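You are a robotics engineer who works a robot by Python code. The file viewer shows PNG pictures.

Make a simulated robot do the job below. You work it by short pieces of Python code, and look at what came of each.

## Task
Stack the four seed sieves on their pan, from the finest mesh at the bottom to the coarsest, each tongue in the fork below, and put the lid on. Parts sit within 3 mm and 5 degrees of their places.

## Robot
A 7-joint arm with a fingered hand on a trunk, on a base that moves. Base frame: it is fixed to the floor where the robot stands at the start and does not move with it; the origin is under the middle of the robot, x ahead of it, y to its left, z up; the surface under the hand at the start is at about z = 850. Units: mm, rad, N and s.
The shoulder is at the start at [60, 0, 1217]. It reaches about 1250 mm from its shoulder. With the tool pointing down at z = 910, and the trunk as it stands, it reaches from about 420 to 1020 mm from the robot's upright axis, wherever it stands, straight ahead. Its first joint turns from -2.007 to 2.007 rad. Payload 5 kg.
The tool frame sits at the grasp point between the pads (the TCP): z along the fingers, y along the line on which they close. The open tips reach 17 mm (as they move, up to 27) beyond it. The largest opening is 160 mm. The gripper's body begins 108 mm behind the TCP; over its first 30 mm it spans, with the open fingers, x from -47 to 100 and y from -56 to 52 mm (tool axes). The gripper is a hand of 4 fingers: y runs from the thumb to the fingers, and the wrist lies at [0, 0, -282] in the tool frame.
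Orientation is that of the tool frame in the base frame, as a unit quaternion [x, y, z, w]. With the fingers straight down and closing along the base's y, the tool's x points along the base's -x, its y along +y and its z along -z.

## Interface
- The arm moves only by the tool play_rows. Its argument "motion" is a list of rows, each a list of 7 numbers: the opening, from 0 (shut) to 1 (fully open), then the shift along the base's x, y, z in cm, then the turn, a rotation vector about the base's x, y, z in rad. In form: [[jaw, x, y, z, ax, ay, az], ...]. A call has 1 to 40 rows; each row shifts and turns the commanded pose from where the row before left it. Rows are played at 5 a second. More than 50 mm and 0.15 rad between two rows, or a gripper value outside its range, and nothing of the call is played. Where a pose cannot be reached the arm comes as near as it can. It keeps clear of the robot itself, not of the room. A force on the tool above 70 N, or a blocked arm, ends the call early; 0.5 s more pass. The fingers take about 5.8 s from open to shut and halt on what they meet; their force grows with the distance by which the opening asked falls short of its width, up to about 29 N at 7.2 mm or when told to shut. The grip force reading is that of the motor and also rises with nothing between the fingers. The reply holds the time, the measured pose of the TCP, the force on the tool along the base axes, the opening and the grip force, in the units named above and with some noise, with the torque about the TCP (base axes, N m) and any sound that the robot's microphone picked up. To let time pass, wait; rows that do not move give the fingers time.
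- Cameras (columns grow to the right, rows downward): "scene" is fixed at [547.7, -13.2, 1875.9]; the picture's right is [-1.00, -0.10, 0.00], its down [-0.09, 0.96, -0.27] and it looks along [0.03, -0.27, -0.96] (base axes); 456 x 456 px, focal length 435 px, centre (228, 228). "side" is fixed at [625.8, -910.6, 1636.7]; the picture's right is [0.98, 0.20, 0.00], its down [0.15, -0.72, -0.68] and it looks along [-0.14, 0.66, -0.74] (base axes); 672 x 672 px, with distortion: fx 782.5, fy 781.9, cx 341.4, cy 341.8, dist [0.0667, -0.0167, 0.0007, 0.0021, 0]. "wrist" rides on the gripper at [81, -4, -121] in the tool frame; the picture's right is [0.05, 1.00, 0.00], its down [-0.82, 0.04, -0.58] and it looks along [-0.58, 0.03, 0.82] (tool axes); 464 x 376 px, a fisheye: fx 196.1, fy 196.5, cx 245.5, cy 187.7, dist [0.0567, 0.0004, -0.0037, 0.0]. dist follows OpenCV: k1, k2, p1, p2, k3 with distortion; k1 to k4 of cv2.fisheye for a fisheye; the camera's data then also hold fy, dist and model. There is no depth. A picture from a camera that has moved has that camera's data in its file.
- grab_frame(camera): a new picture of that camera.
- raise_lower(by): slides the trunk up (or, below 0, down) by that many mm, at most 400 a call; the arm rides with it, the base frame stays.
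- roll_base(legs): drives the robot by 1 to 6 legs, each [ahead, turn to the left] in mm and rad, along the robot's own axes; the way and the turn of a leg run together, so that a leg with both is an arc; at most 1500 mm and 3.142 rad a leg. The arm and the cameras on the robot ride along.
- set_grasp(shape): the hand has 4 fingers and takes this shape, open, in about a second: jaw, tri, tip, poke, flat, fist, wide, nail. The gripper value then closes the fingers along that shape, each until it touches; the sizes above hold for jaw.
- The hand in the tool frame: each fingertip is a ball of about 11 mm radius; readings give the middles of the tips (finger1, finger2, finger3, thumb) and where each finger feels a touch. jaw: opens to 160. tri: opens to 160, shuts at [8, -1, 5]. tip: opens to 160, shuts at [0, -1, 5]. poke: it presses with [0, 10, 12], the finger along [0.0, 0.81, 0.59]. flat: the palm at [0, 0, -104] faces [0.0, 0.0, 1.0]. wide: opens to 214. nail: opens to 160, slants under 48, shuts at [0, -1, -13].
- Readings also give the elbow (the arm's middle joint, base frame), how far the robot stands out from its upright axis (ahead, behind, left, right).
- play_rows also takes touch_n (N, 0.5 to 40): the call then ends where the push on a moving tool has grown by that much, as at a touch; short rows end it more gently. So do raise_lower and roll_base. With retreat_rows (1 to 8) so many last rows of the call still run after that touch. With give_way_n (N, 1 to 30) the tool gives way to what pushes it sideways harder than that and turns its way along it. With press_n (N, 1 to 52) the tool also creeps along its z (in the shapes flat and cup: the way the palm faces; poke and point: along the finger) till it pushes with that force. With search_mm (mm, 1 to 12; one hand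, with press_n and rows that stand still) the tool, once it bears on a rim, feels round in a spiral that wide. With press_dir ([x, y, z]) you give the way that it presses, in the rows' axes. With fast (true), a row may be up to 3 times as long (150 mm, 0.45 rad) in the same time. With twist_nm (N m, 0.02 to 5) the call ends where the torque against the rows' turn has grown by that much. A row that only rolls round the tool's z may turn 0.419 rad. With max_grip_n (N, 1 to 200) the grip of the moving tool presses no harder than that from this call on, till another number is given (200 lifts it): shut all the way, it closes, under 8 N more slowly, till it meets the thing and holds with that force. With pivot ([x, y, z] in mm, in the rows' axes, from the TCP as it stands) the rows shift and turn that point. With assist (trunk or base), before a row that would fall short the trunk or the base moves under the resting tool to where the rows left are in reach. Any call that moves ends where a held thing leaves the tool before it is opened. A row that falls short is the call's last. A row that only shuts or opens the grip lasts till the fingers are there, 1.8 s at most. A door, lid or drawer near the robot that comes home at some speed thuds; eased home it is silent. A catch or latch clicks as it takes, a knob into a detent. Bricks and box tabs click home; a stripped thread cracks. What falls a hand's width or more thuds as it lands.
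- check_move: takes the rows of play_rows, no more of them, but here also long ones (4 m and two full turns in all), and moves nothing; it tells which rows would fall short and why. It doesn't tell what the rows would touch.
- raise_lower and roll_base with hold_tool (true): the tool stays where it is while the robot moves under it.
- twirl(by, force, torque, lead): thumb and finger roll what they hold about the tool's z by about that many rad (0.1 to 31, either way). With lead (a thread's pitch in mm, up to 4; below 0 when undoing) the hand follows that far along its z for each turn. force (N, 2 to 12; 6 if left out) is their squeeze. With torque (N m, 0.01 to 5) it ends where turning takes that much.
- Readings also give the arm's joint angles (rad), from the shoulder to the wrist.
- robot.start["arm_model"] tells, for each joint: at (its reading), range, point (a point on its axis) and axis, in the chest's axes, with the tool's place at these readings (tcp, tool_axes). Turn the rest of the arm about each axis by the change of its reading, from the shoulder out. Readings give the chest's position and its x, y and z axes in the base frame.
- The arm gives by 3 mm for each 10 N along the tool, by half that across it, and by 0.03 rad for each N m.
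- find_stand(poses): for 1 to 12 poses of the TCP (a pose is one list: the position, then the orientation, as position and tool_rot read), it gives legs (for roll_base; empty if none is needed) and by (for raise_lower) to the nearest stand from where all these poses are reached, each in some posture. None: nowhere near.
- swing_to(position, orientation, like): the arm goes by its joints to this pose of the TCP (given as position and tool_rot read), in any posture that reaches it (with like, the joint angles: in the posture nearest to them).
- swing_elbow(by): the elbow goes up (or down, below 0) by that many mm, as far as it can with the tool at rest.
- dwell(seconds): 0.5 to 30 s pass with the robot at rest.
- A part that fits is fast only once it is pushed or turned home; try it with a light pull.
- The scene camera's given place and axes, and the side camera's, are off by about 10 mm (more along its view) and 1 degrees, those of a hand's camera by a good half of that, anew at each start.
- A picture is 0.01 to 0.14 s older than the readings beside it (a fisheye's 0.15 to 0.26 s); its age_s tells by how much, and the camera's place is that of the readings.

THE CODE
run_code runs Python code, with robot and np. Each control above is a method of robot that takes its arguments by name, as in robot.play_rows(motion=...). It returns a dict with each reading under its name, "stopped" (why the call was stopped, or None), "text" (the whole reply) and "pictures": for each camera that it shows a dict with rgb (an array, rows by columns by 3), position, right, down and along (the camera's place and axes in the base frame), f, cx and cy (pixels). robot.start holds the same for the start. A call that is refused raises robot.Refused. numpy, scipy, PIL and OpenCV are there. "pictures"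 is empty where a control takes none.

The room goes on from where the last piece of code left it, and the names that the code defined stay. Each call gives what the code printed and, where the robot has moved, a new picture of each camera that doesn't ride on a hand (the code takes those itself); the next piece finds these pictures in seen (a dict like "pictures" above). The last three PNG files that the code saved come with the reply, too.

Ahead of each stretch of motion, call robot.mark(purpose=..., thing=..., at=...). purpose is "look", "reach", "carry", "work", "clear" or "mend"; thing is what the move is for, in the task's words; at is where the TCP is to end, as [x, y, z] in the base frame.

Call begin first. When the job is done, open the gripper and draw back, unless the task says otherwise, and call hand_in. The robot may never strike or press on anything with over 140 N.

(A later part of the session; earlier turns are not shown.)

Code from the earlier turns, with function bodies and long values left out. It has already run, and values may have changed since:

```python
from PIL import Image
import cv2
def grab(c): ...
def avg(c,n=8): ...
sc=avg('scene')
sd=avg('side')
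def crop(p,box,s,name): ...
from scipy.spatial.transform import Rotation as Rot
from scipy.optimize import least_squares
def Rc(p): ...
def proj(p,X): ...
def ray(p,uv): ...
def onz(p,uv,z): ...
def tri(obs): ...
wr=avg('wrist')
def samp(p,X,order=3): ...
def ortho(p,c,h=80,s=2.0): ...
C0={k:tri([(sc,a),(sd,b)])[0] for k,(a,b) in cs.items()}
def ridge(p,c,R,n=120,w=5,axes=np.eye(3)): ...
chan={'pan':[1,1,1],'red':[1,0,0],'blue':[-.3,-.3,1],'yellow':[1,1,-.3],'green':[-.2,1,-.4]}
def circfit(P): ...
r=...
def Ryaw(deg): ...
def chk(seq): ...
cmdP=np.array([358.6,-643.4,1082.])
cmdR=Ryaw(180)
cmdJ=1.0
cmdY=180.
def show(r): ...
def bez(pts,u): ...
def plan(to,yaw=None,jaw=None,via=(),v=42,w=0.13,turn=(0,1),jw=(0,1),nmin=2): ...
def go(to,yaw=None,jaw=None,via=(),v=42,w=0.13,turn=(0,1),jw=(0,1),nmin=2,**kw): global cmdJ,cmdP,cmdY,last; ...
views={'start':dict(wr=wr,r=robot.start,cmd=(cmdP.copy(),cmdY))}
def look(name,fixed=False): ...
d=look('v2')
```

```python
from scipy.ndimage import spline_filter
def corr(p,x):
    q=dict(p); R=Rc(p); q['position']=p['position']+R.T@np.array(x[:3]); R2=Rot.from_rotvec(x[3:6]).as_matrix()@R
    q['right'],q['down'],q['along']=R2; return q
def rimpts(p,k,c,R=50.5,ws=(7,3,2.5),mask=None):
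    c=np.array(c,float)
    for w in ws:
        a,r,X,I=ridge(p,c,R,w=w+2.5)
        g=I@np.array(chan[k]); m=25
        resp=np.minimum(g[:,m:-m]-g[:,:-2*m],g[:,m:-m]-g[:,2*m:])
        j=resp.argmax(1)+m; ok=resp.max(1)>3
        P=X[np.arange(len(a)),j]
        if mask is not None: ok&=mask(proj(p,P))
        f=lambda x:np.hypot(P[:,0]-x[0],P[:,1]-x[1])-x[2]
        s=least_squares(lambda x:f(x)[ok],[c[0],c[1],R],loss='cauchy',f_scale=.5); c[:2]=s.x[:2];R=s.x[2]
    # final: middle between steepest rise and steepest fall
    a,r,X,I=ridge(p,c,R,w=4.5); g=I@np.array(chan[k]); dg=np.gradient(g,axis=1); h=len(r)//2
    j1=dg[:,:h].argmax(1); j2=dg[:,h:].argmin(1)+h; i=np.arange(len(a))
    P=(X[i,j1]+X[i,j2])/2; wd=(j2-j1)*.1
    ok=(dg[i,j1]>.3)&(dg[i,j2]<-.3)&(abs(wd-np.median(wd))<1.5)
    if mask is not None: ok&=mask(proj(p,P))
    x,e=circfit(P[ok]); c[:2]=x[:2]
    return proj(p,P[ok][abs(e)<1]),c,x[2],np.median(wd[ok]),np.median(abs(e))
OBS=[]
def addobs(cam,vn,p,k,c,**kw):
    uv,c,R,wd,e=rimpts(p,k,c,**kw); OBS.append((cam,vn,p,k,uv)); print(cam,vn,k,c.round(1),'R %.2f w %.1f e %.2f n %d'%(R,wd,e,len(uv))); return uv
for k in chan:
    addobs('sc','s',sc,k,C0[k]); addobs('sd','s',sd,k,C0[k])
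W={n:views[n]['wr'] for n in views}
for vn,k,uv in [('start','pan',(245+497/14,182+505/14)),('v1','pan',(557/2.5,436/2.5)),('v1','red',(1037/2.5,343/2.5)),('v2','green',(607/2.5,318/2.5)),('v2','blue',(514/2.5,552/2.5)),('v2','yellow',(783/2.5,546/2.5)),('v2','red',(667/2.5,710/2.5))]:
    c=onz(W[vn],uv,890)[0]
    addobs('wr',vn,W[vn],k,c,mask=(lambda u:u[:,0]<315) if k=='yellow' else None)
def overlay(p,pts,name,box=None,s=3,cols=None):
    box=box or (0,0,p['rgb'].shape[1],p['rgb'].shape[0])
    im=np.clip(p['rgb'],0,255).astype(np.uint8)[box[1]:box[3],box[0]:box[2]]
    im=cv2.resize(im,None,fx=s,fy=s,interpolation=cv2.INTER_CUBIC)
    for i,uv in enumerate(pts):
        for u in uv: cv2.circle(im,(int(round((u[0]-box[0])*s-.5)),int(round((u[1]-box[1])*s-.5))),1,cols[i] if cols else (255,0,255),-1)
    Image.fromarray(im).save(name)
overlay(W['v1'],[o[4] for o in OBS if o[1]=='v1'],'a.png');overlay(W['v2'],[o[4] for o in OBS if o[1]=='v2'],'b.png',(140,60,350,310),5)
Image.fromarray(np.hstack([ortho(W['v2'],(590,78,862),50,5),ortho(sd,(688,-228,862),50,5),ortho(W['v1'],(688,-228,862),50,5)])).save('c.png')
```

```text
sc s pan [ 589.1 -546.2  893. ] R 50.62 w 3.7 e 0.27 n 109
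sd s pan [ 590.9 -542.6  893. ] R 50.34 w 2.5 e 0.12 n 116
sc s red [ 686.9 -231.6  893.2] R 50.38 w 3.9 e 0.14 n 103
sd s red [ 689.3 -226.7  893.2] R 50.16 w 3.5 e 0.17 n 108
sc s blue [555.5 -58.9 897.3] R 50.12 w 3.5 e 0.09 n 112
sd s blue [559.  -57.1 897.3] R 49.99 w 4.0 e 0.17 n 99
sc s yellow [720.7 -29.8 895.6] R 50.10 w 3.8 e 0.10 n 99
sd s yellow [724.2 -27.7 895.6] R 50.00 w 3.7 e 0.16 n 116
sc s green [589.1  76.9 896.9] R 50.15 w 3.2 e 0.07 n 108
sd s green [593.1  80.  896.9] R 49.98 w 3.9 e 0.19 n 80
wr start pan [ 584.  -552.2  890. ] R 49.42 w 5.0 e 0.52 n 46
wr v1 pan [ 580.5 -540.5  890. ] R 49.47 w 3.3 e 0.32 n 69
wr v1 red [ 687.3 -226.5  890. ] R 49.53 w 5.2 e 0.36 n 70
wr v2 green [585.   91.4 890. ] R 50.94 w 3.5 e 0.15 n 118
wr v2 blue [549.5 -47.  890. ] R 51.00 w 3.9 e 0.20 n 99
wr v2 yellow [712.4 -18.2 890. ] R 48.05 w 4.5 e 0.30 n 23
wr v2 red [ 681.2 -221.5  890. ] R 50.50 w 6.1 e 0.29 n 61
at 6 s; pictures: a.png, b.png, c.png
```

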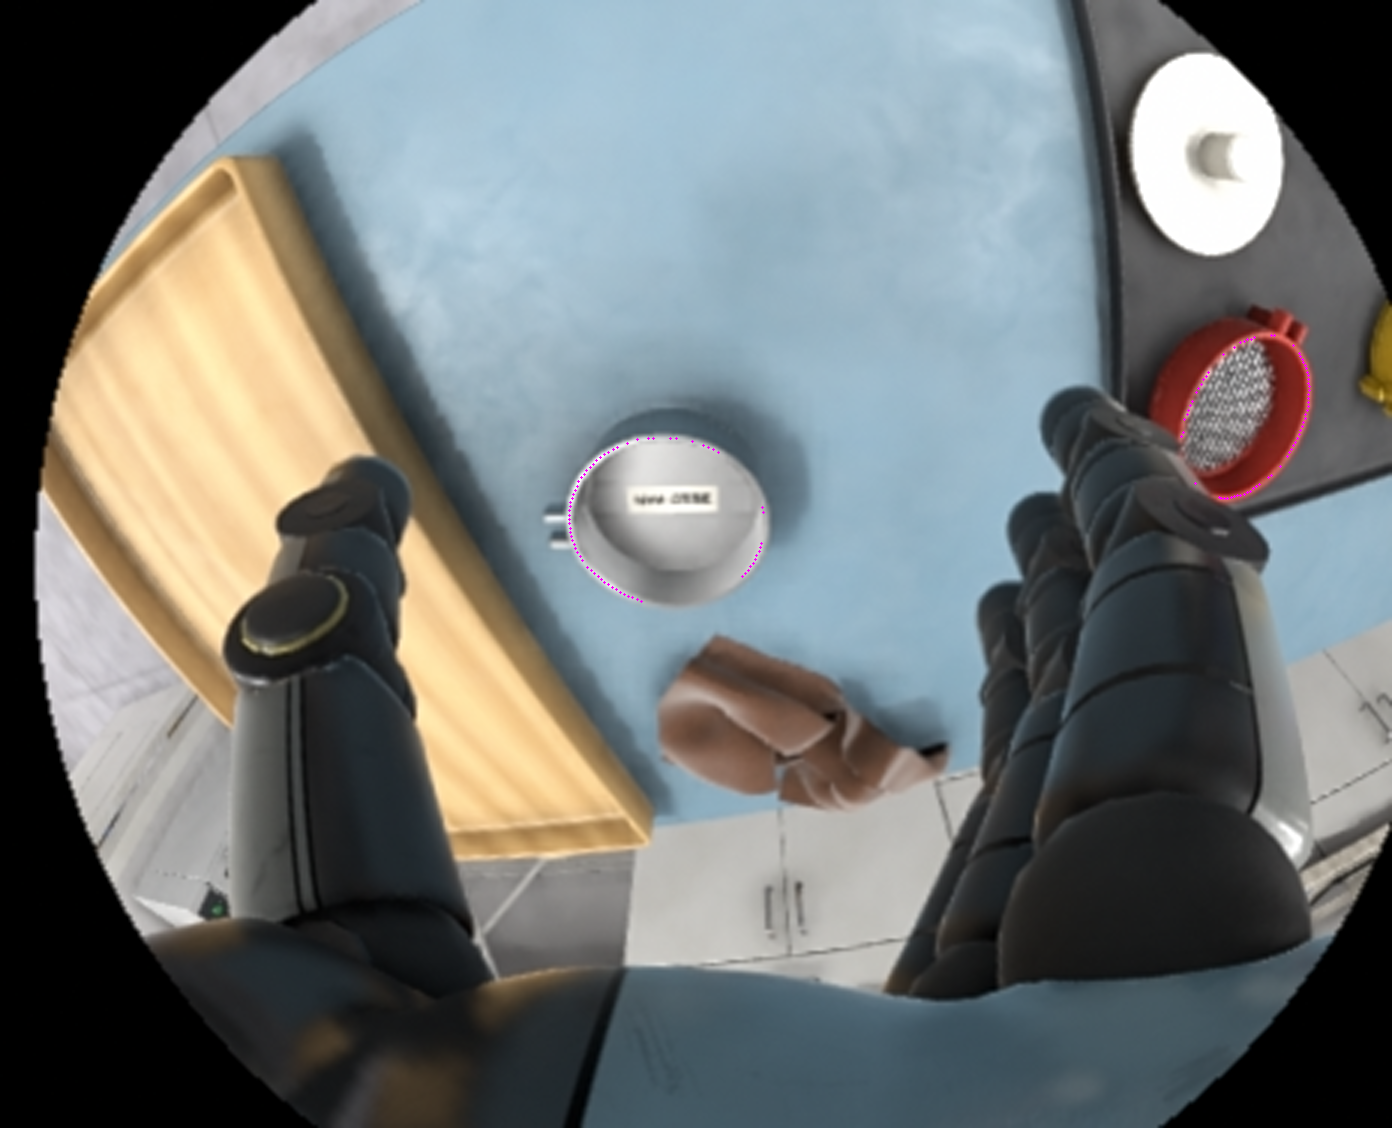

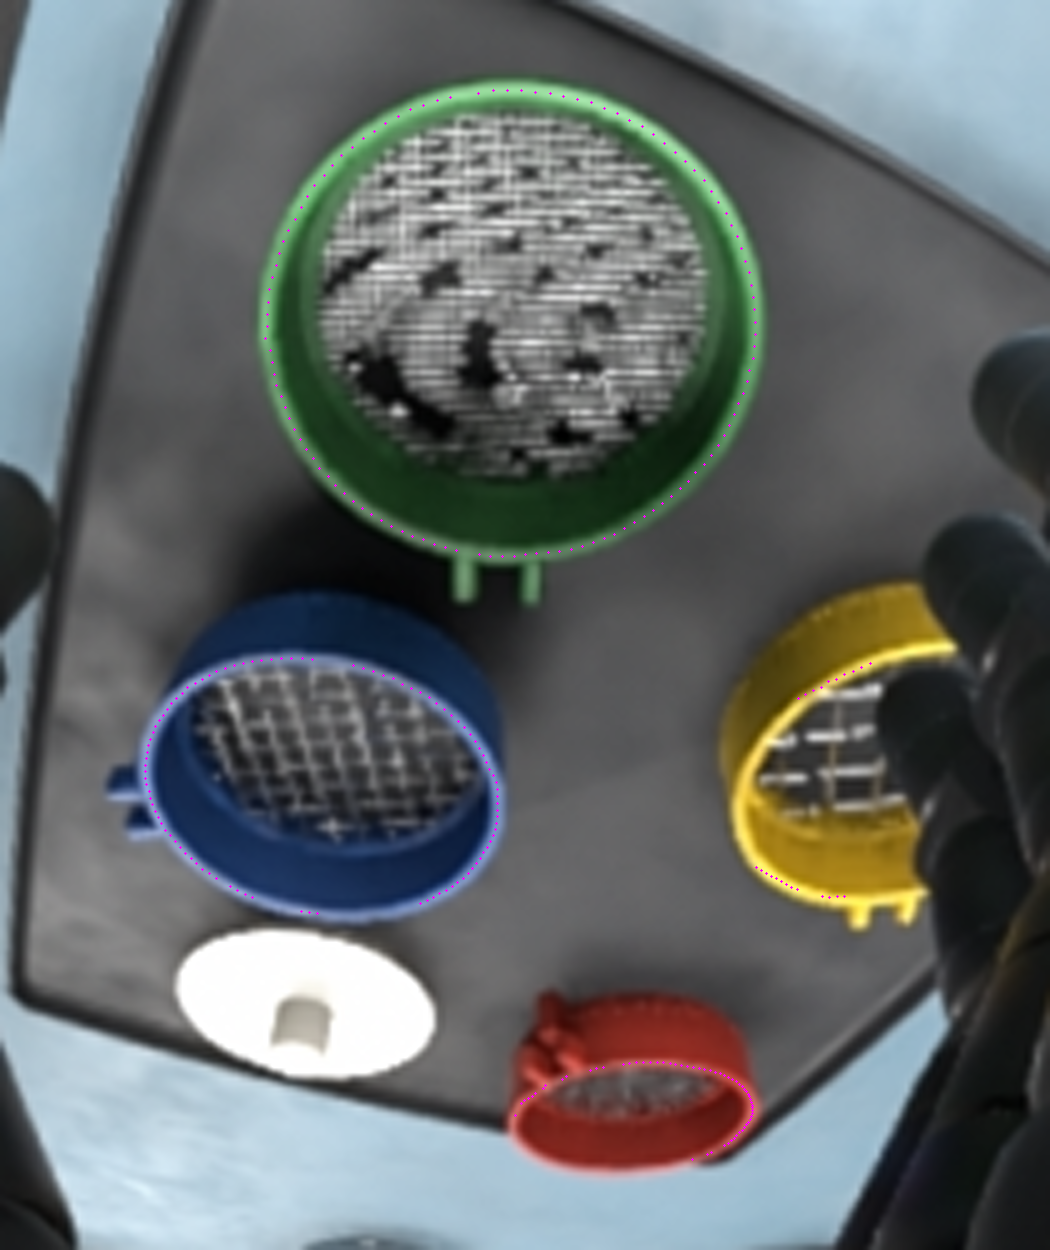

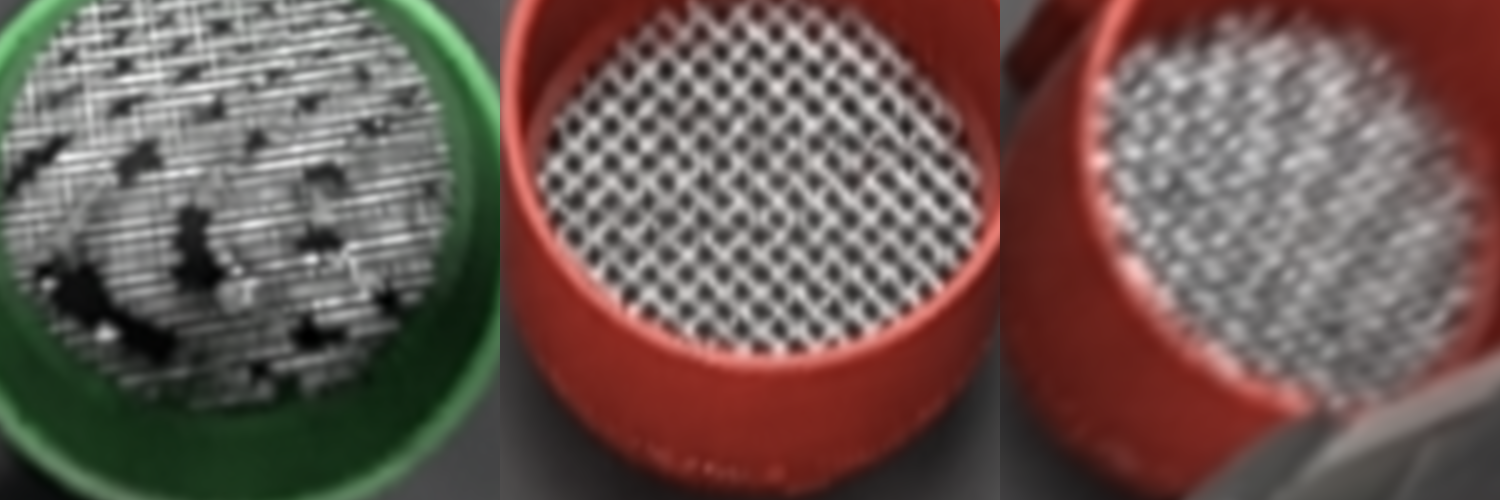

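```python
def edgepts(p,c,R,ch,ws=(5,2.5,2),mask=None,thr=.2):
    c=np.array(c,float)
    for w in ws:
        a,r,X,I=ridge(p,c,R,w=w); dg=np.gradient(I@np.array(ch,float),axis=1); j=dg.argmin(1); i=np.arange(len(a)); P=X[i,j]; ok=dg[i,j]<-thr
        if mask is not None: ok&=mask(proj(p,P))
        x,e=circfit(P[ok]); c[:2]=x[:2];R=x[2]
    return proj(p,P[ok][abs(e)<1]),c,R,np.median(abs(e))
OBS=[(*o,0.) for o in OBS if not(o[0]=='wr' and o[3] in('pan','yellow'))]
for vn,c in(('start',(584,-552,890)),('v1',(580.5,-540.5,890))):
    uv,c,R,e=edgepts(W[vn],c,51,[1,0,-.4]); print(vn,c,R,e,len(uv)); OBS.append(('wr',vn,W[vn],'pan',uv,1.5))
for cam,vn,p,uv in(('sc','s',sc,(110+631/5,210+270/5)),('sd','s',sd,(345+200/4,165+692/4)),('wr','v1',W['v1'],(1206/3,153/3)),('wr','v2',W['v2'],(140+305/5,60+1003/5))):
    uv,c,R,e=edgepts(p,onz(p,uv,870)[0],52,[1,1,1],ws=(8,3,2)); print(vn,'lid',c,R,e,len(uv)); OBS.append((cam,vn,p,'lid',uv,1.5))
names=['pan','green','red','blue','yellow','lid']
def unpack(x):
    C={k:np.array([x[18+2*i],x[19+2*i],x[30] if k=='pan' else x[32] if k=='lid' else x[31]]) for i,k in enumerate(names)}
    return dict(wr=x[:6],sc=x[6:12],sd=x[12:18]),C,x[33]
def res(x,verbose=False):
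    K,C,R=unpack(x); out=[]
    for cam,vn,p,k,uv,dr in OBS:
        P=onz(corr(p,K[cam]),uv,C[k][2]); e=np.hypot(*(P-C[k])[:,:2].T)-R-dr
        if k=='lid': e=e-e.mean()*.9
        sg=np.linalg.norm(C[k]-p['position'])/p['f']*.8
        if verbose: print(cam,vn,k,'fit off',(circfit(P)[0]-[*C[k][:2],R+dr]).round(2))
        out.append(e/sg)
    out+= [K['wr']/[3,3,4,.008,.008,.008],K['sc']/[7,7,14,.012,.012,.012],K['sd']/[7,7,14,.012,.012,.012]]
    return np.concatenate(out)
x0=np.r_[np.zeros(18),np.concatenate([C0[k if k!='lid' else 'knob'][:2] for k in names]),887,892,868,50.3]
s=least_squares(res,x0,x_scale=np.r_[[1,1,1,.002,.002,.002]*3,np.ones(16)]); res(s.x,True)
K,C,RM=unpack(s.x); np.set_printoptions(suppress=True,precision=4); print(K,C,RM); print(np.sqrt(np.diag(np.linalg.inv(s.jac.T@s.jac))).round(3))
```

```text
start [ 584.32657135 -552.47910614  890.        ] 51.96954458452125 0.4156211606482856 88
v1 [ 581.44337913 -540.27300024  890.        ] 51.82794644516374 0.39502550914843937 95
s lid [ 547.60127643 -205.91127295  870.        ] 52.29522671200785 0.11310290772098242 120
s lid [ 550.29760978 -201.02423441  870.        ] 52.04037361503818 0.19729434359767595 120
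v1 lid [ 547.03871539 -202.30738354  870.        ] 51.376483280230666 0.18811632177294513 109
v2 lid [ 541.09447381 -188.63172262  870.        ] 52.65472454430704 0.5038199345940058 102
sc s pan fit off [ 0.46 -0.05  0.15]
sd s pan fit off [0.19 0.05 0.25]
sc s red fit off [-0.12  0.02  0.01]
sd s red fit off [-0.3  -0.01 -0.16]
sc s blue fit off [-0.17  0.02  0.04]
sd s blue fit off [ 0.05  0.03 -0.19]
sc s yellow fit off [-0.02 -0.09  0.  ]
sd s yellow fit off [-0.01  0.03 -0.16]
sc s green fit off [ 0.34 -0.28  0.18]
sd s green fit off [ 0.65  0.19 -0.23]
wr v1 red fit off [ 0.46 -0.04 -0.95]
wr v2 green fit off [-0.32 -0.04 -0.05]
wr v2 blue fit off [ 0.01 -0.01 -0.03]
wr v2 red fit off [ 1.38  0.78 -0.29]
wr start pan fit off [ 0.11 -0.25  0.45]
wr v1 pan fit off [-0.56  0.06  0.34]
sc s lid fit off [-0.51  0.38  0.45]
sd s lid fit off [-0.4  -0.25  0.16]
wr v1 lid fit off [0.68 0.22 0.12]
wr v2 lid fit off [ 0.6 -0.   1.1]
{'wr': array([-0.4233,  3.3444, 10.6637,  0.0008, -0.017 ,  0.0167]), 'sc': array([ 3.9656, -4.3677,  4.3047,  0.0102,  0.0069,  0.0074]), 'sd': array([1.0151, 3.9937, 1.7876, 0.0038, 0.002 , 0.0135])} {'pan': array([ 593.8027, -542.7783,  880.9641]), 'green': array([588.5331,  83.3414, 885.0814]), 'red': array([ 689.6411, -226.1949,  885.0814]), 'blue': array([556.3061, -54.4527, 885.0814]), 'yellow': array([722.4192, -23.4027, 885.0814]), 'lid': array([ 550.0987, -202.0072,  860.7251])} 50.51980895312154
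[0.981 1.916 2.651 0.001 0.001 0.001 4.53  2.706 3.238 0.002 0.004 0.002
 1.247 2.436 2.616 0.001 0.001 0.001 0.507 0.708 0.847 0.618 0.543 0.485
 0.755 0.63  0.694 0.525 0.663 0.617 3.233 3.227 3.23  0.061]
at 6 s; pictures: none, as the robot has not moved
```

```python
def tips(r):
    return np.array(r['position'])+Rot.from_quat(r['tool_rot']).apply(np.array(r['fingertips']))
def ball(p,X,rad=11,n=48):
    d=X-p['position'];L=np.linalg.norm(d);d/=L; a=np.cross(d,[0,0,1.]);a/=np.linalg.norm(a);b=np.cross(d,a);t=np.arange(n)*2*np.pi/n
    rr=rad/np.sqrt(1-(rad/L)**2)
    return proj(p,X+rr*(np.outer(np.cos(t),a)+np.outer(np.sin(t),b)))
v=views['v2']; p=corr(v['wr'],K['wr'])
overlay(p,[ball(p,X) for X in tips(v['r'])]+[ball(v['wr'],X) for X in tips(v['r'])],'a.png',(90,110,400,240),5,cols=[(255,0,255)]*4+[(0,255,0)]*4)
p=corr(v['sd'],K['sd'])
overlay(p,[ball(p,X) for X in tips(v['r'])],'b.png',(380,110,540,200),9)
v=views['v1'];p=corr(v['sc'],K['sc'])
overlay(p,[ball(p,X) for X in tips(v['r'])],'c.png',(200,120,270,185),12)
for n,v in views.items():
    R=Rot.from_quat(v['r']['tool_rot']); print(R.inv().apply(v['wr']['position']-np.array(v['r']['position'])),R.inv().apply(v['wr']['right']),R.inv().apply(v['wr']['along']))
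```

```text
[  80.0896   -5.4064 -123.0896] [ 0.053   0.9986 -0.0015] [-0.5774  0.032   0.8158]
[  81.0612   -4.339  -122.0407] [0.0516 0.9986 0.0005] [-0.5757  0.0294  0.8171]
[  80.9982   -5.3391 -122.1459] [ 0.0542  0.9985 -0.0005] [-0.5794  0.0318  0.8145]
at 6 s; pictures: a.png, b.png, c.png
```

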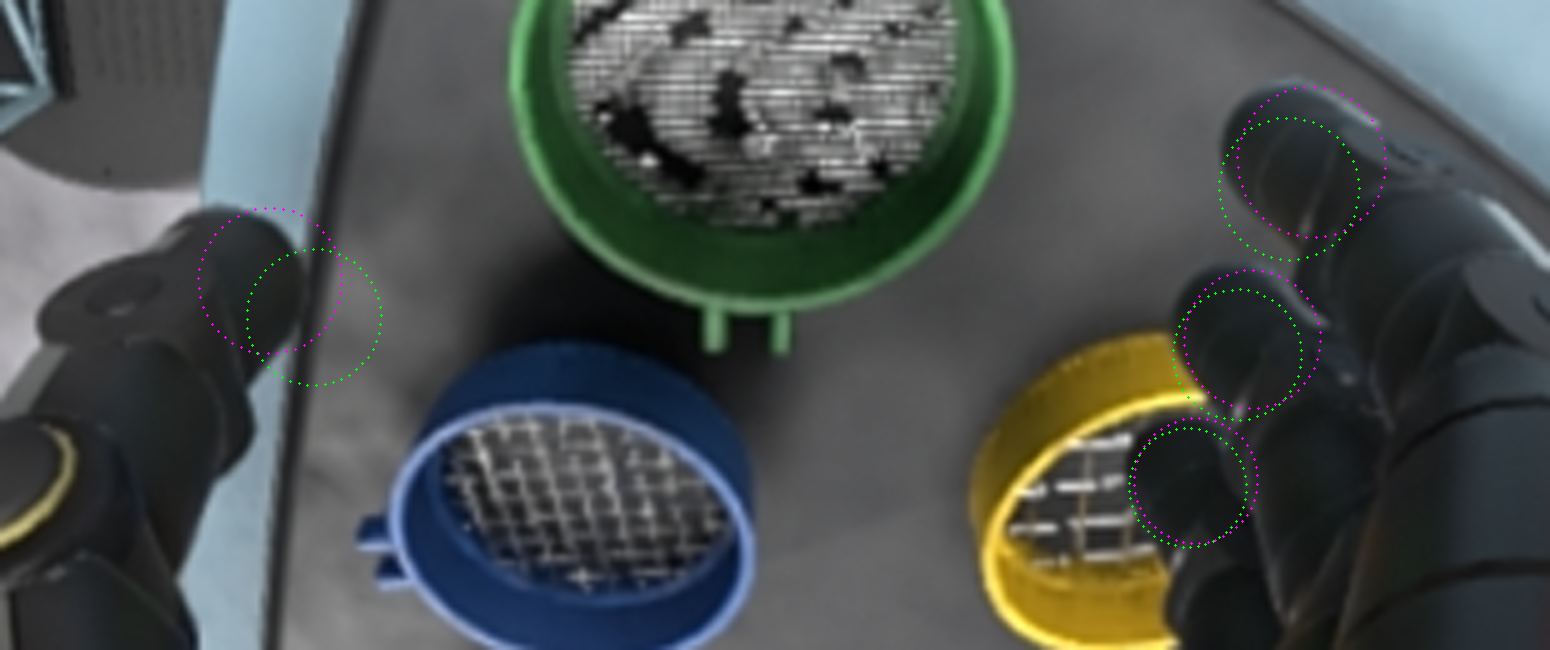

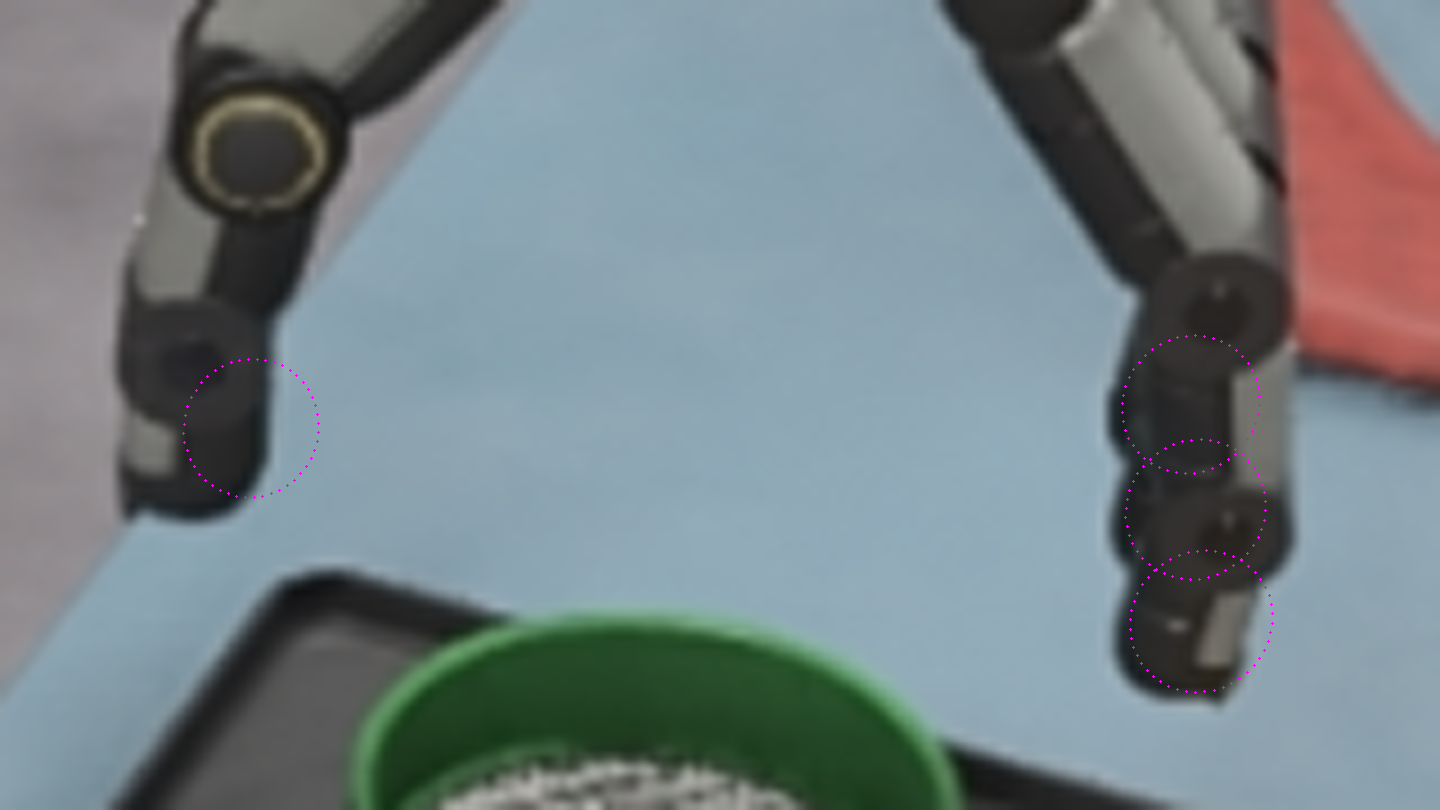

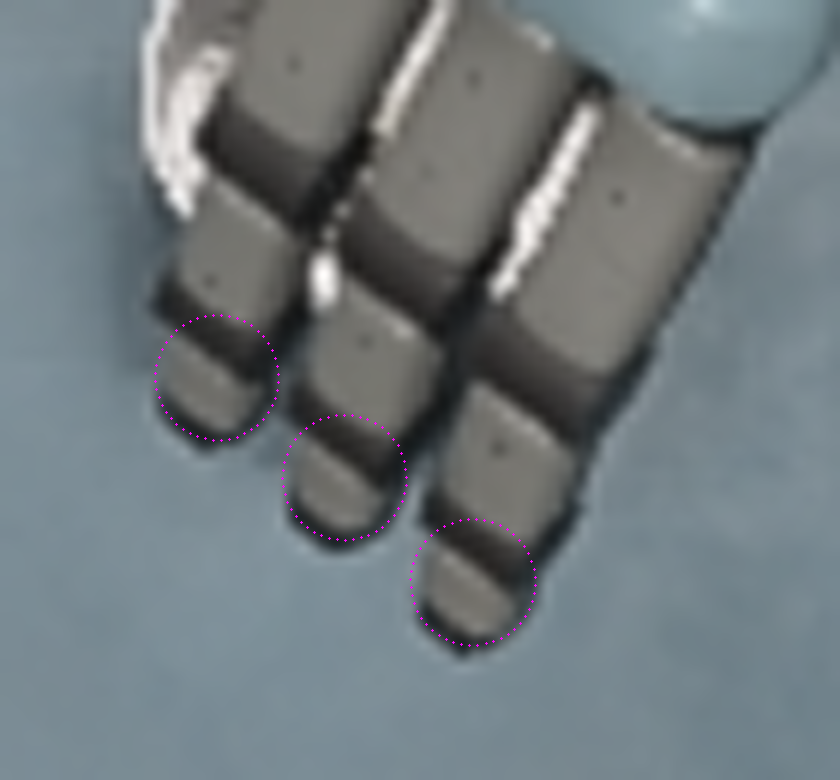

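```python
SD=corr(sd,K['sd']); SC=corr(sc,K['sc'])
def forkang(p,k,c,a0,half=8.0,rr=(55,61),span=8,axes=np.eye(3),ret=False):
    A=np.radians(a0+np.arange(-span,span,.1)); r=np.arange(rr[0],rr[1]+.1,1); best=[]
    U=np.c_[np.cos(A),np.sin(A),0*A]@axes;V=np.c_[-np.sin(A),np.cos(A),0*A]@axes
    def val(o):
        X=c+U[:,None]*r[None,:,None]+V[:,None]*o
        return (samp(p,X.reshape(-1,3))@np.array(chan[k])).reshape(len(A),-1).mean(1)
    S=0
    for sgn in(1,-1):
        S=S+val(sgn*half-1)+val(sgn*half+1)-val(sgn*half-2.5)-val(sgn*half+2.5)
    return round(float(np.degrees(A[S.argmax()])),2)
A0={'pan':-118,'green':-84.5,'red':136,'blue':-164,'yellow':-74}
for k in A0:
    print(k,forkang(SC,k,C[k],A0[k]),forkang(SD,k,C[k],A0[k]),[forkang(corr(W[v],K['wr']),k,C[k],A0[k]) for v in('v1','v2')])
def circ(c,R,dz=0,n=150):
    t=np.arange(n)*2*np.pi/n; return np.array(c)+np.c_[R*np.cos(t),R*np.sin(t),0*t+dz]
def vplane(p,c,ang,r,hw=25,z0=8,z1=-48,s=10):
    a=np.radians(ang);U=np.array([np.cos(a),np.sin(a),0]);V=np.array([-np.sin(a),np.cos(a),0])
    yy,zz=np.meshgrid(np.arange(-hw,hw,1/s),np.arange(z0,z1,-1/s)); X=c+U*r+yy.reshape(-1,1)*V+zz.reshape(-1,1)*np.array([0,0,1])
    im=np.clip(samp(p,X).reshape(*yy.shape,3),0,255).astype(np.uint8).copy()
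    for z in range(0,z1,-10): im[int((z0-z)*s),::6]=(255,0,255)
    im[::6,hw*s]=(255,0,255)
    return im
Image.fromarray(np.hstack([vplane(SD,C['yellow'],-73.5,64),vplane(SD,C['yellow'],-73.5,52),vplane(SD,C['pan'],-117.5,64),vplane(SD,C['red'],-95,52)])).save('a.png')
crop(sd,(490,225,580,310),11,'b.png')
```

```text
pan -119.7 -119.9 [-120.5, -111.5]
green -83.6 -83.0 [-81.5, -83.9]
red 136.4 136.1 [135.6, 135.2]
blue -163.8 -164.2 [-157.3, -162.8]
yellow -73.7 -73.7 [-69.3, -72.8]
at 6 s; pictures: a.png, b.png
```

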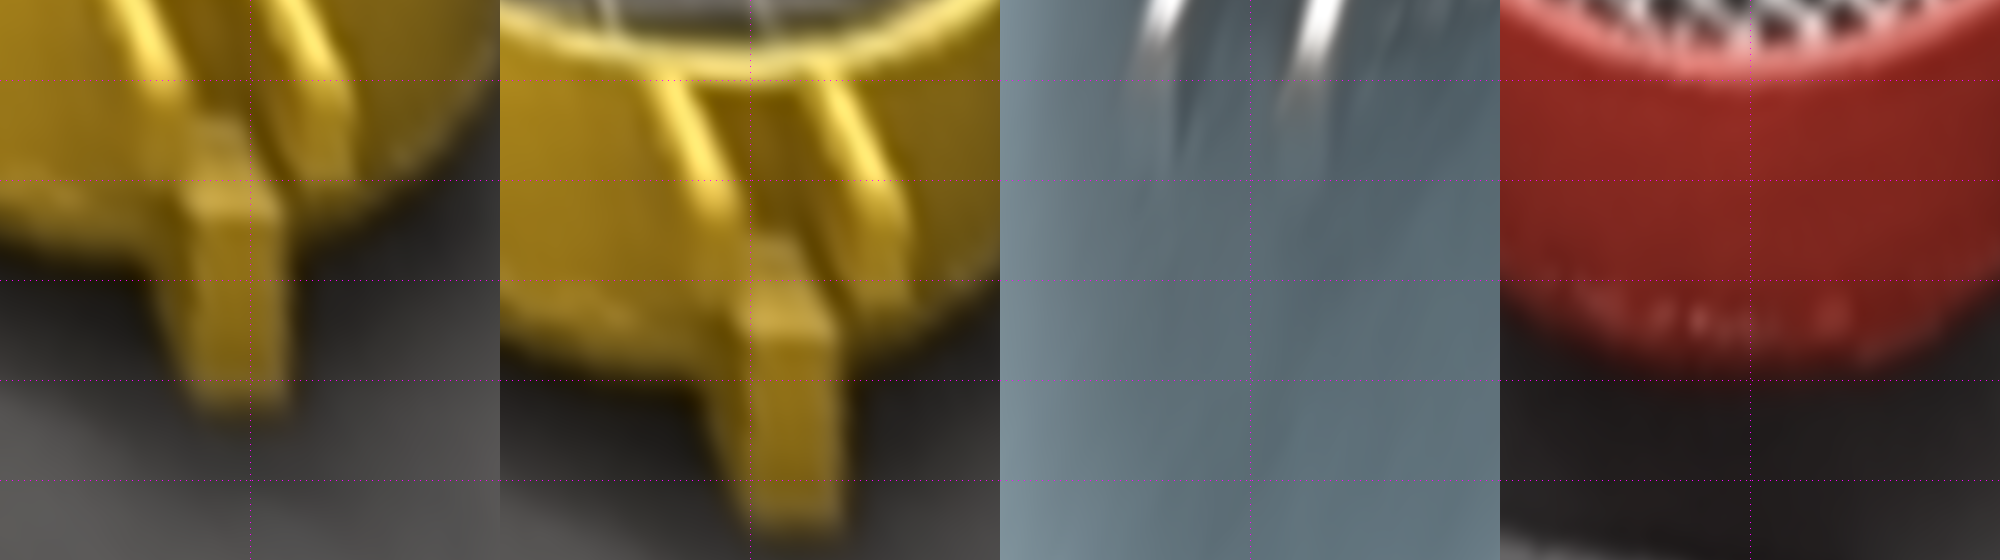

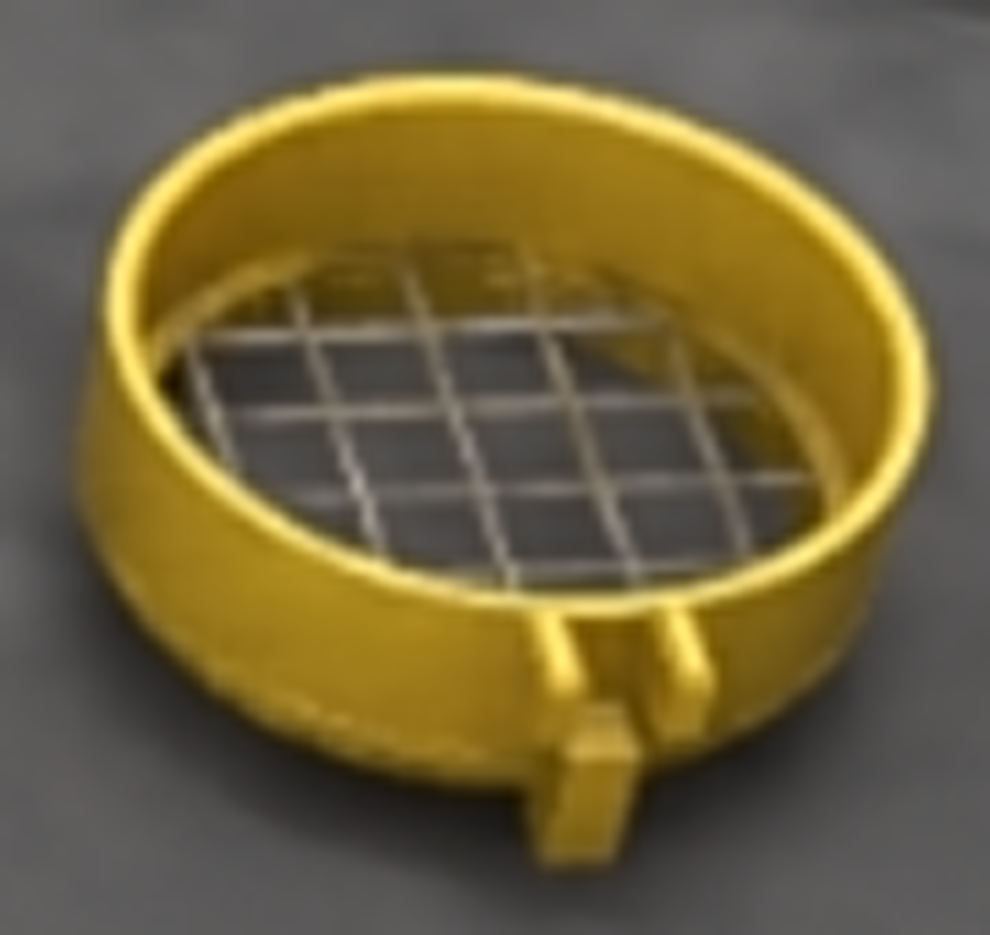

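```python
robot.mark(purpose='reach',thing='finest (green) sieve',at=[588,83,885])
go((587.5,82.2,885),yaw=96.4,via=[(587.5,82.2,940)],v=25)
d=look('v3'); p=corr(d['wr'],K['wr'])
uv,c,R,wd,e=rimpts(p,'green',C['green']); print(c,R,wd,e,forkang(p,'green',c,-83.6))
overlay(p,[uv]+[ball(p,X) for X in tips(last)],'a.png')
```

```text
stopped: None | t 7.5 pos [587.4, 82.6, 881.9] cmd [587.5  82.2 885. ] yaw 96.16 z [-0.003  0.003 -1.   ]
   {'ft_force': [0.3, 0.2, -0.9], 'torque': [-0.03, -0.01, 0.01], 'grip_width': 138.0, 'grip_force': 0.1, 'fingertips': [[29.3, 79.0, 6.7], [-0.6, 79.1, 6.4], [-29.3, 80.4, 6.6], [-0.6, -81.8, 4.0]], 'joint angles': [-0.052, 0.665, 0.119, 2.14, -0.201, 0.351, 0.227], 'elbow': [399.3, 23.9, 1582.3], "joints allow a turn about the tool's z of": [4.014, -4.189], 'robot x, y, heading': [-0.6, 4.1, -0.001], 'chest position': [-1.2, -0.3, 1217.2]}
v3 [ 576.2  162.5 1005.2] [ 0.9871  0.16   -0.0029] [ 0.0895 -0.5674 -0.8186]
[597.2564  77.4286 885.0814] 41.30387581238895 3.6 0.4303737764964133 -88.0
at 8 s; pictures: scene, side, a.png
```

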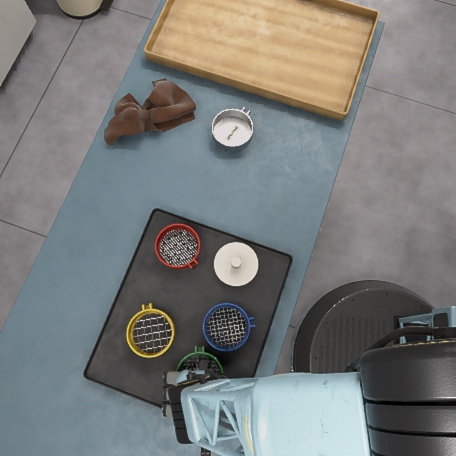

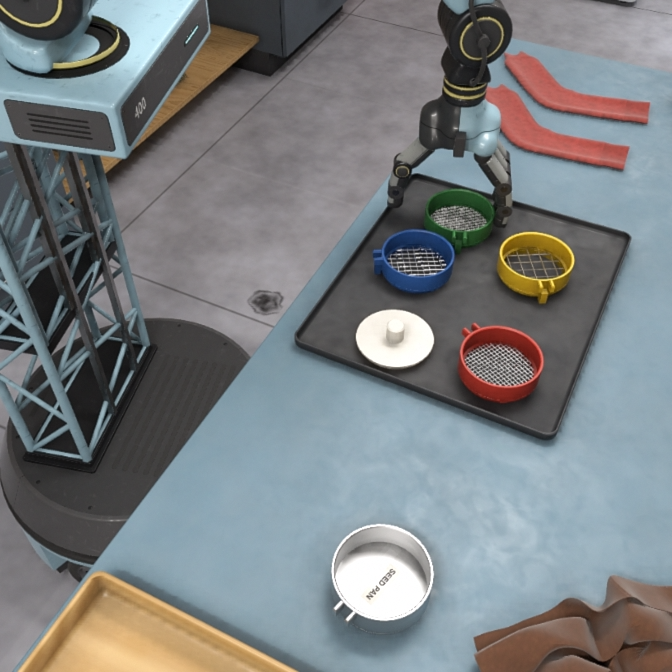

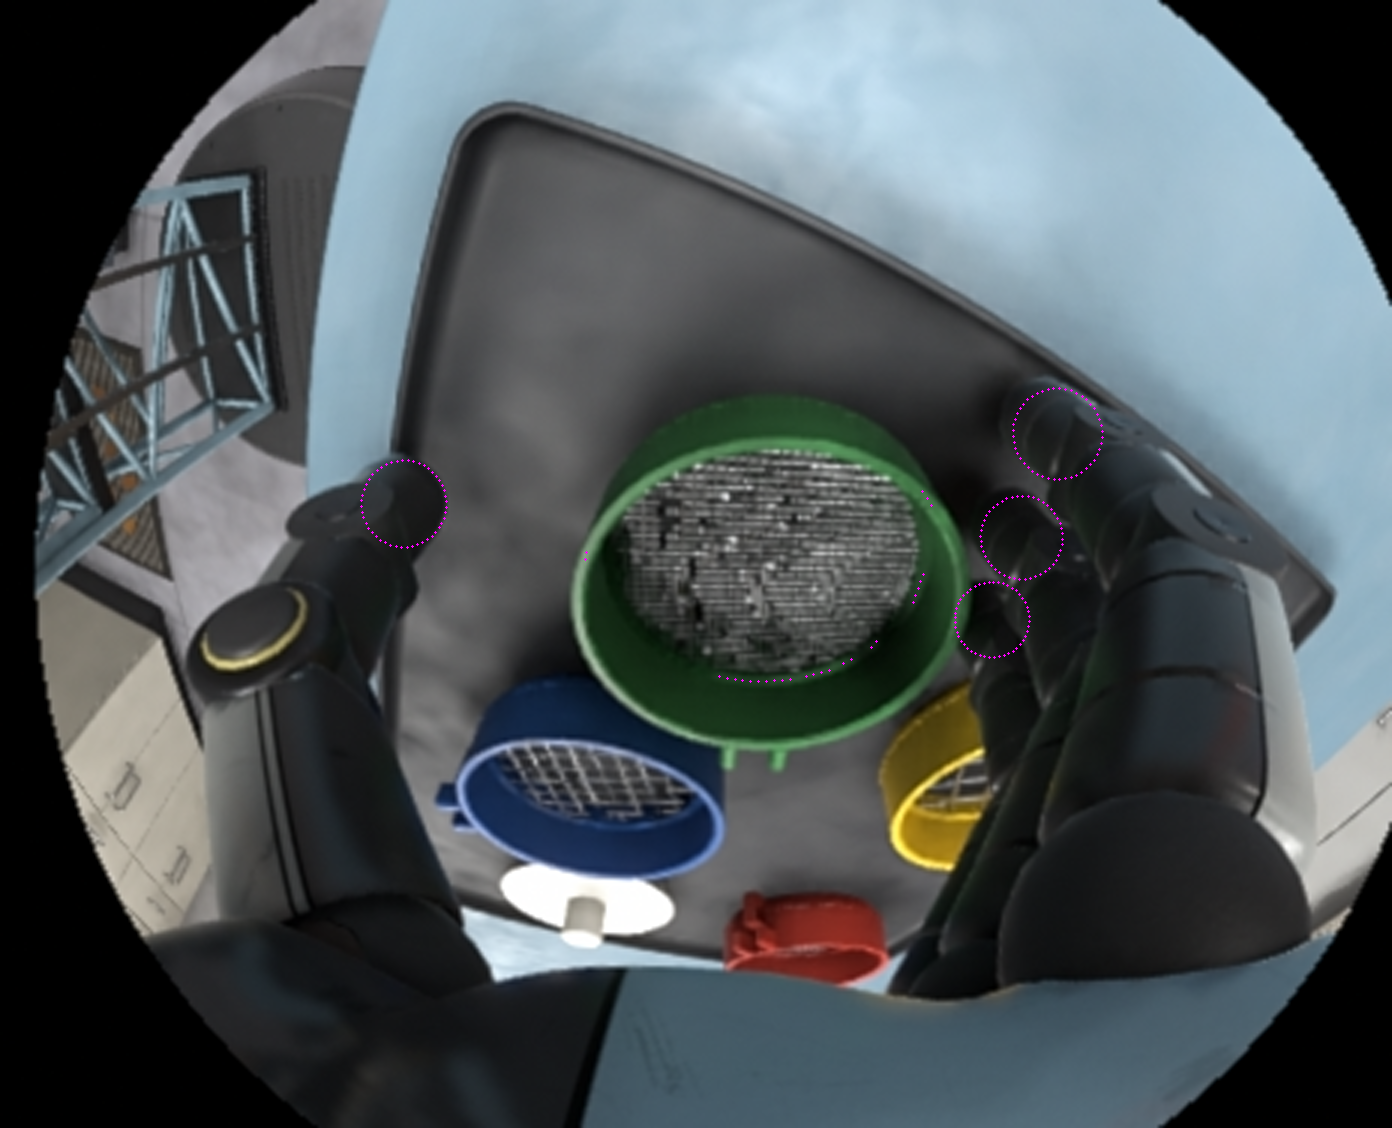

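```python
print(last['text'])
d=look('v3'); p=corr(d['wr'],K['wr'])
c=onz(p,(770/3,612/3),885.08)[0]; print(c)
uv,cg,R,wd,e=rimpts(p,'green',c); print(cg,R,wd,e,forkang(p,'green',cg,-83.6,span=15))
q=corr(d['sd'],K['sd'])
for k in chan:
    uv2,c,R,wd,e=rimpts(q,k,cg if k=='green' else C[k]); print(k,c,C[k],R,wd,e,forkang(q,k,c,A0[k],span=15))
uvb,c,R,wd,e=rimpts(p,'blue',C['blue']); print(c,R,wd,e)
overlay(p,[uv,uvb],'a.png')
crop(q,(365,160,525,300),7,'b.png')
```

```text
t: 7.5
position: [587.4, 82.6, 881.9]
tool_rot: [0.668, 0.744, 0.0, -0.002]
ft_force: [0.3, 0.2, -0.9]
torque: [-0.03, -0.01, 0.01]
grip_width: 138.0
grip_force: 0.1
shape: jaw
fingertips: [[29.3, 79.0, 6.7], [-0.6, 79.1, 6.4], [-29.3, 80.4, 6.6], [-0.6, -81.8, 4.0]]
joint angles: [-0.052, 0.665, 0.119, 2.14, -0.201, 0.351, 0.227]
elbow: [399.3, 23.9, 1582.3]
joints allow a turn about the tool's z of: [4.014, -4.189]
trunk travel left (down, up): [-572.0, 418.0]
robot x, y, heading: [-0.6, 4.1, -0.001]
stands out: [689.0, 310.0, 350.0, 350.0]
chest position: [-1.2, -0.3, 1217.2]
chest axes: [[1.0, 0.0, -0.0001], [0.0, 1.0, -0.0002], [0.0001, 0.0002, 1.0]]
v3 [ 576.2  162.5 1005.2] [ 0.9871  0.16   -0.0029] [ 0.0895 -0.5674 -0.8186]
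[602.9099  62.2236 885.08  ]
[604.3688  57.5926 885.08  ] 49.8908258048523 3.7 0.18085401828032133 -82.9
pan [ 593.9837 -542.7236  880.9641] [ 593.8027 -542.7783  880.9641] 50.76022714214047 2.5 0.09784359913678742 -120.0
red [ 689.357  -226.2038  885.0814] [ 689.6411 -226.1949  885.0814] 50.35125332756967 3.55 0.10863439374372419 135.9
blue [556.3151 -54.6547 885.0814] [556.3061 -54.4527 885.0814] 50.29302267241858 4.0 0.16012139504914558 -163.7
yellow [722.4093 -23.3741 885.0814] [722.4192 -23.4027 885.0814] 50.354925006537506 3.8000000000000003 0.07997624923902436 -73.7
green [603.2143  56.977  885.08  ] [588.5331  83.3414 885.0814] 49.95802566578724 4.3 0.27735402871272896 -83.7
[558.4745 -52.9415 885.0814] 50.060458211723976 3.6 0.1605839564145768
at 8 s; pictures: a.png, b.png
```

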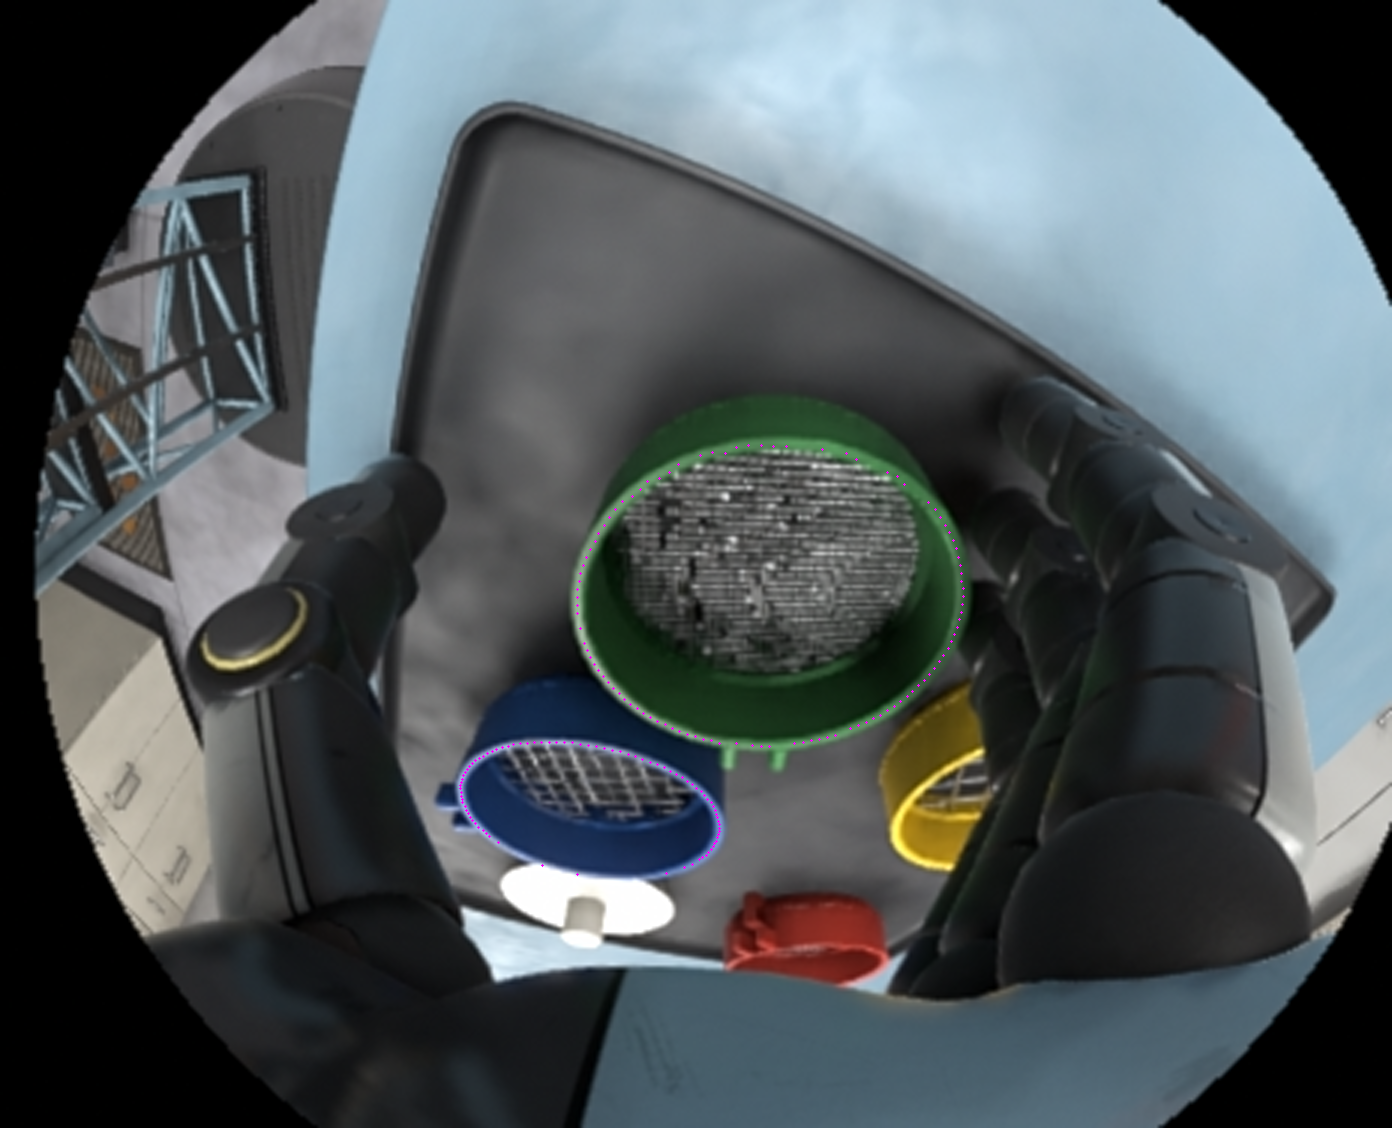

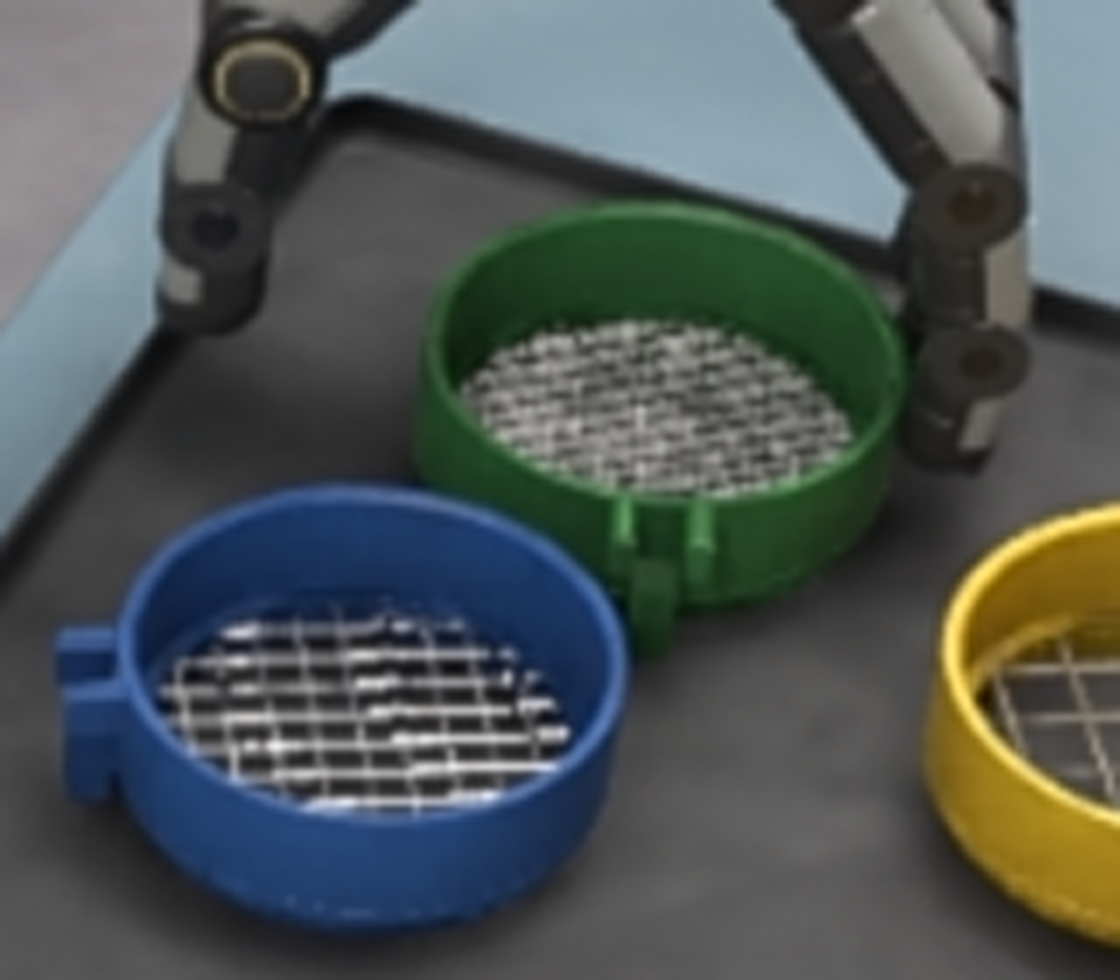

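```python
OBS.append(('wr','v3',d['wr'],'green2',uv,0.)); OBS.append(('wr','v3',d['wr'],'blue',uvb,0.))
OBS.append(('sd','v3',d['sd'],'green2',rimpts(q,'green',cg)[0],0.))
robot.mark(purpose='mend',thing='finest (green) sieve',at=[604,57,883])
go((604.2,56.8,885),jaw=0.75,via=[(600,80,885)],v=9,jw=(0.0,0.8))
p=corr(grab('wrist'),K['wr']); uv,c,R,wd,e=rimpts(p,'green',cg); print(c,R,e)
def grip(j,n=2,**kw):
    global cmdJ,last
    last=robot.play_rows(motion=[[j,0,0,0,0,0,0]]*n,**kw); cmdJ=j; show(last)
if np.hypot(*(c-np.array(last['position']))[:2])<3 and abs(R-50.2)<1:
    robot.mark(purpose='reach',thing='finest (green) sieve',at=[604,57,883])
    grip(0.0,n=2,max_grip_n=15)
d=look('v4'); p=corr(d['wr'],K['wr'])
uv,c,R,wd,e=rimpts(p,'green',cg); print(c,R,wd,e,forkang(p,'green',c,-83.6))
overlay(p,[uv]+[ball(p,X) for X in tips(last)],'a.png')
```

```text
stopped: None | t 9.2 pos [604.9, 57.6, 883.9] cmd [604.2  56.8 885. ] yaw 96.16 z [-0.003  0.003 -1.   ]
   {'ft_force': [0.5, 0.4, -0.4], 'torque': [0.0, 0.04, 0.01], 'grip_width': 118.6, 'grip_force': 0.0, 'fingertips': [[30.1, 66.3, 7.0], [0.1, 66.3, 7.1], [-29.9, 67.7, 6.6], [-0.5, -68.0, 5.4]], 'joint angles': [0.003, 0.677, 0.127, 2.105, -0.206, 0.375, 0.178], 'elbow': [404.1, 2.9, 1578.6], "joints allow a turn about the tool's z of": [4.014, -4.014], 'robot x, y, heading': [-0.6, 4.1, -0.001], 'chest position': [-1.1, -0.4, 1217.2]}
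[605.1413  53.7272 885.08  ] 50.811404963013636 0.22392255551034168
v4 [ 594.3  136.  1006.1] [ 0.9871  0.1599 -0.0029] [ 0.0895 -0.5671 -0.8188]
[605.1468  53.6992 885.08  ] 50.8252281183477 3.5 0.20194660914854268 -83.0
at 9 s; pictures: scene, side, a.png
```

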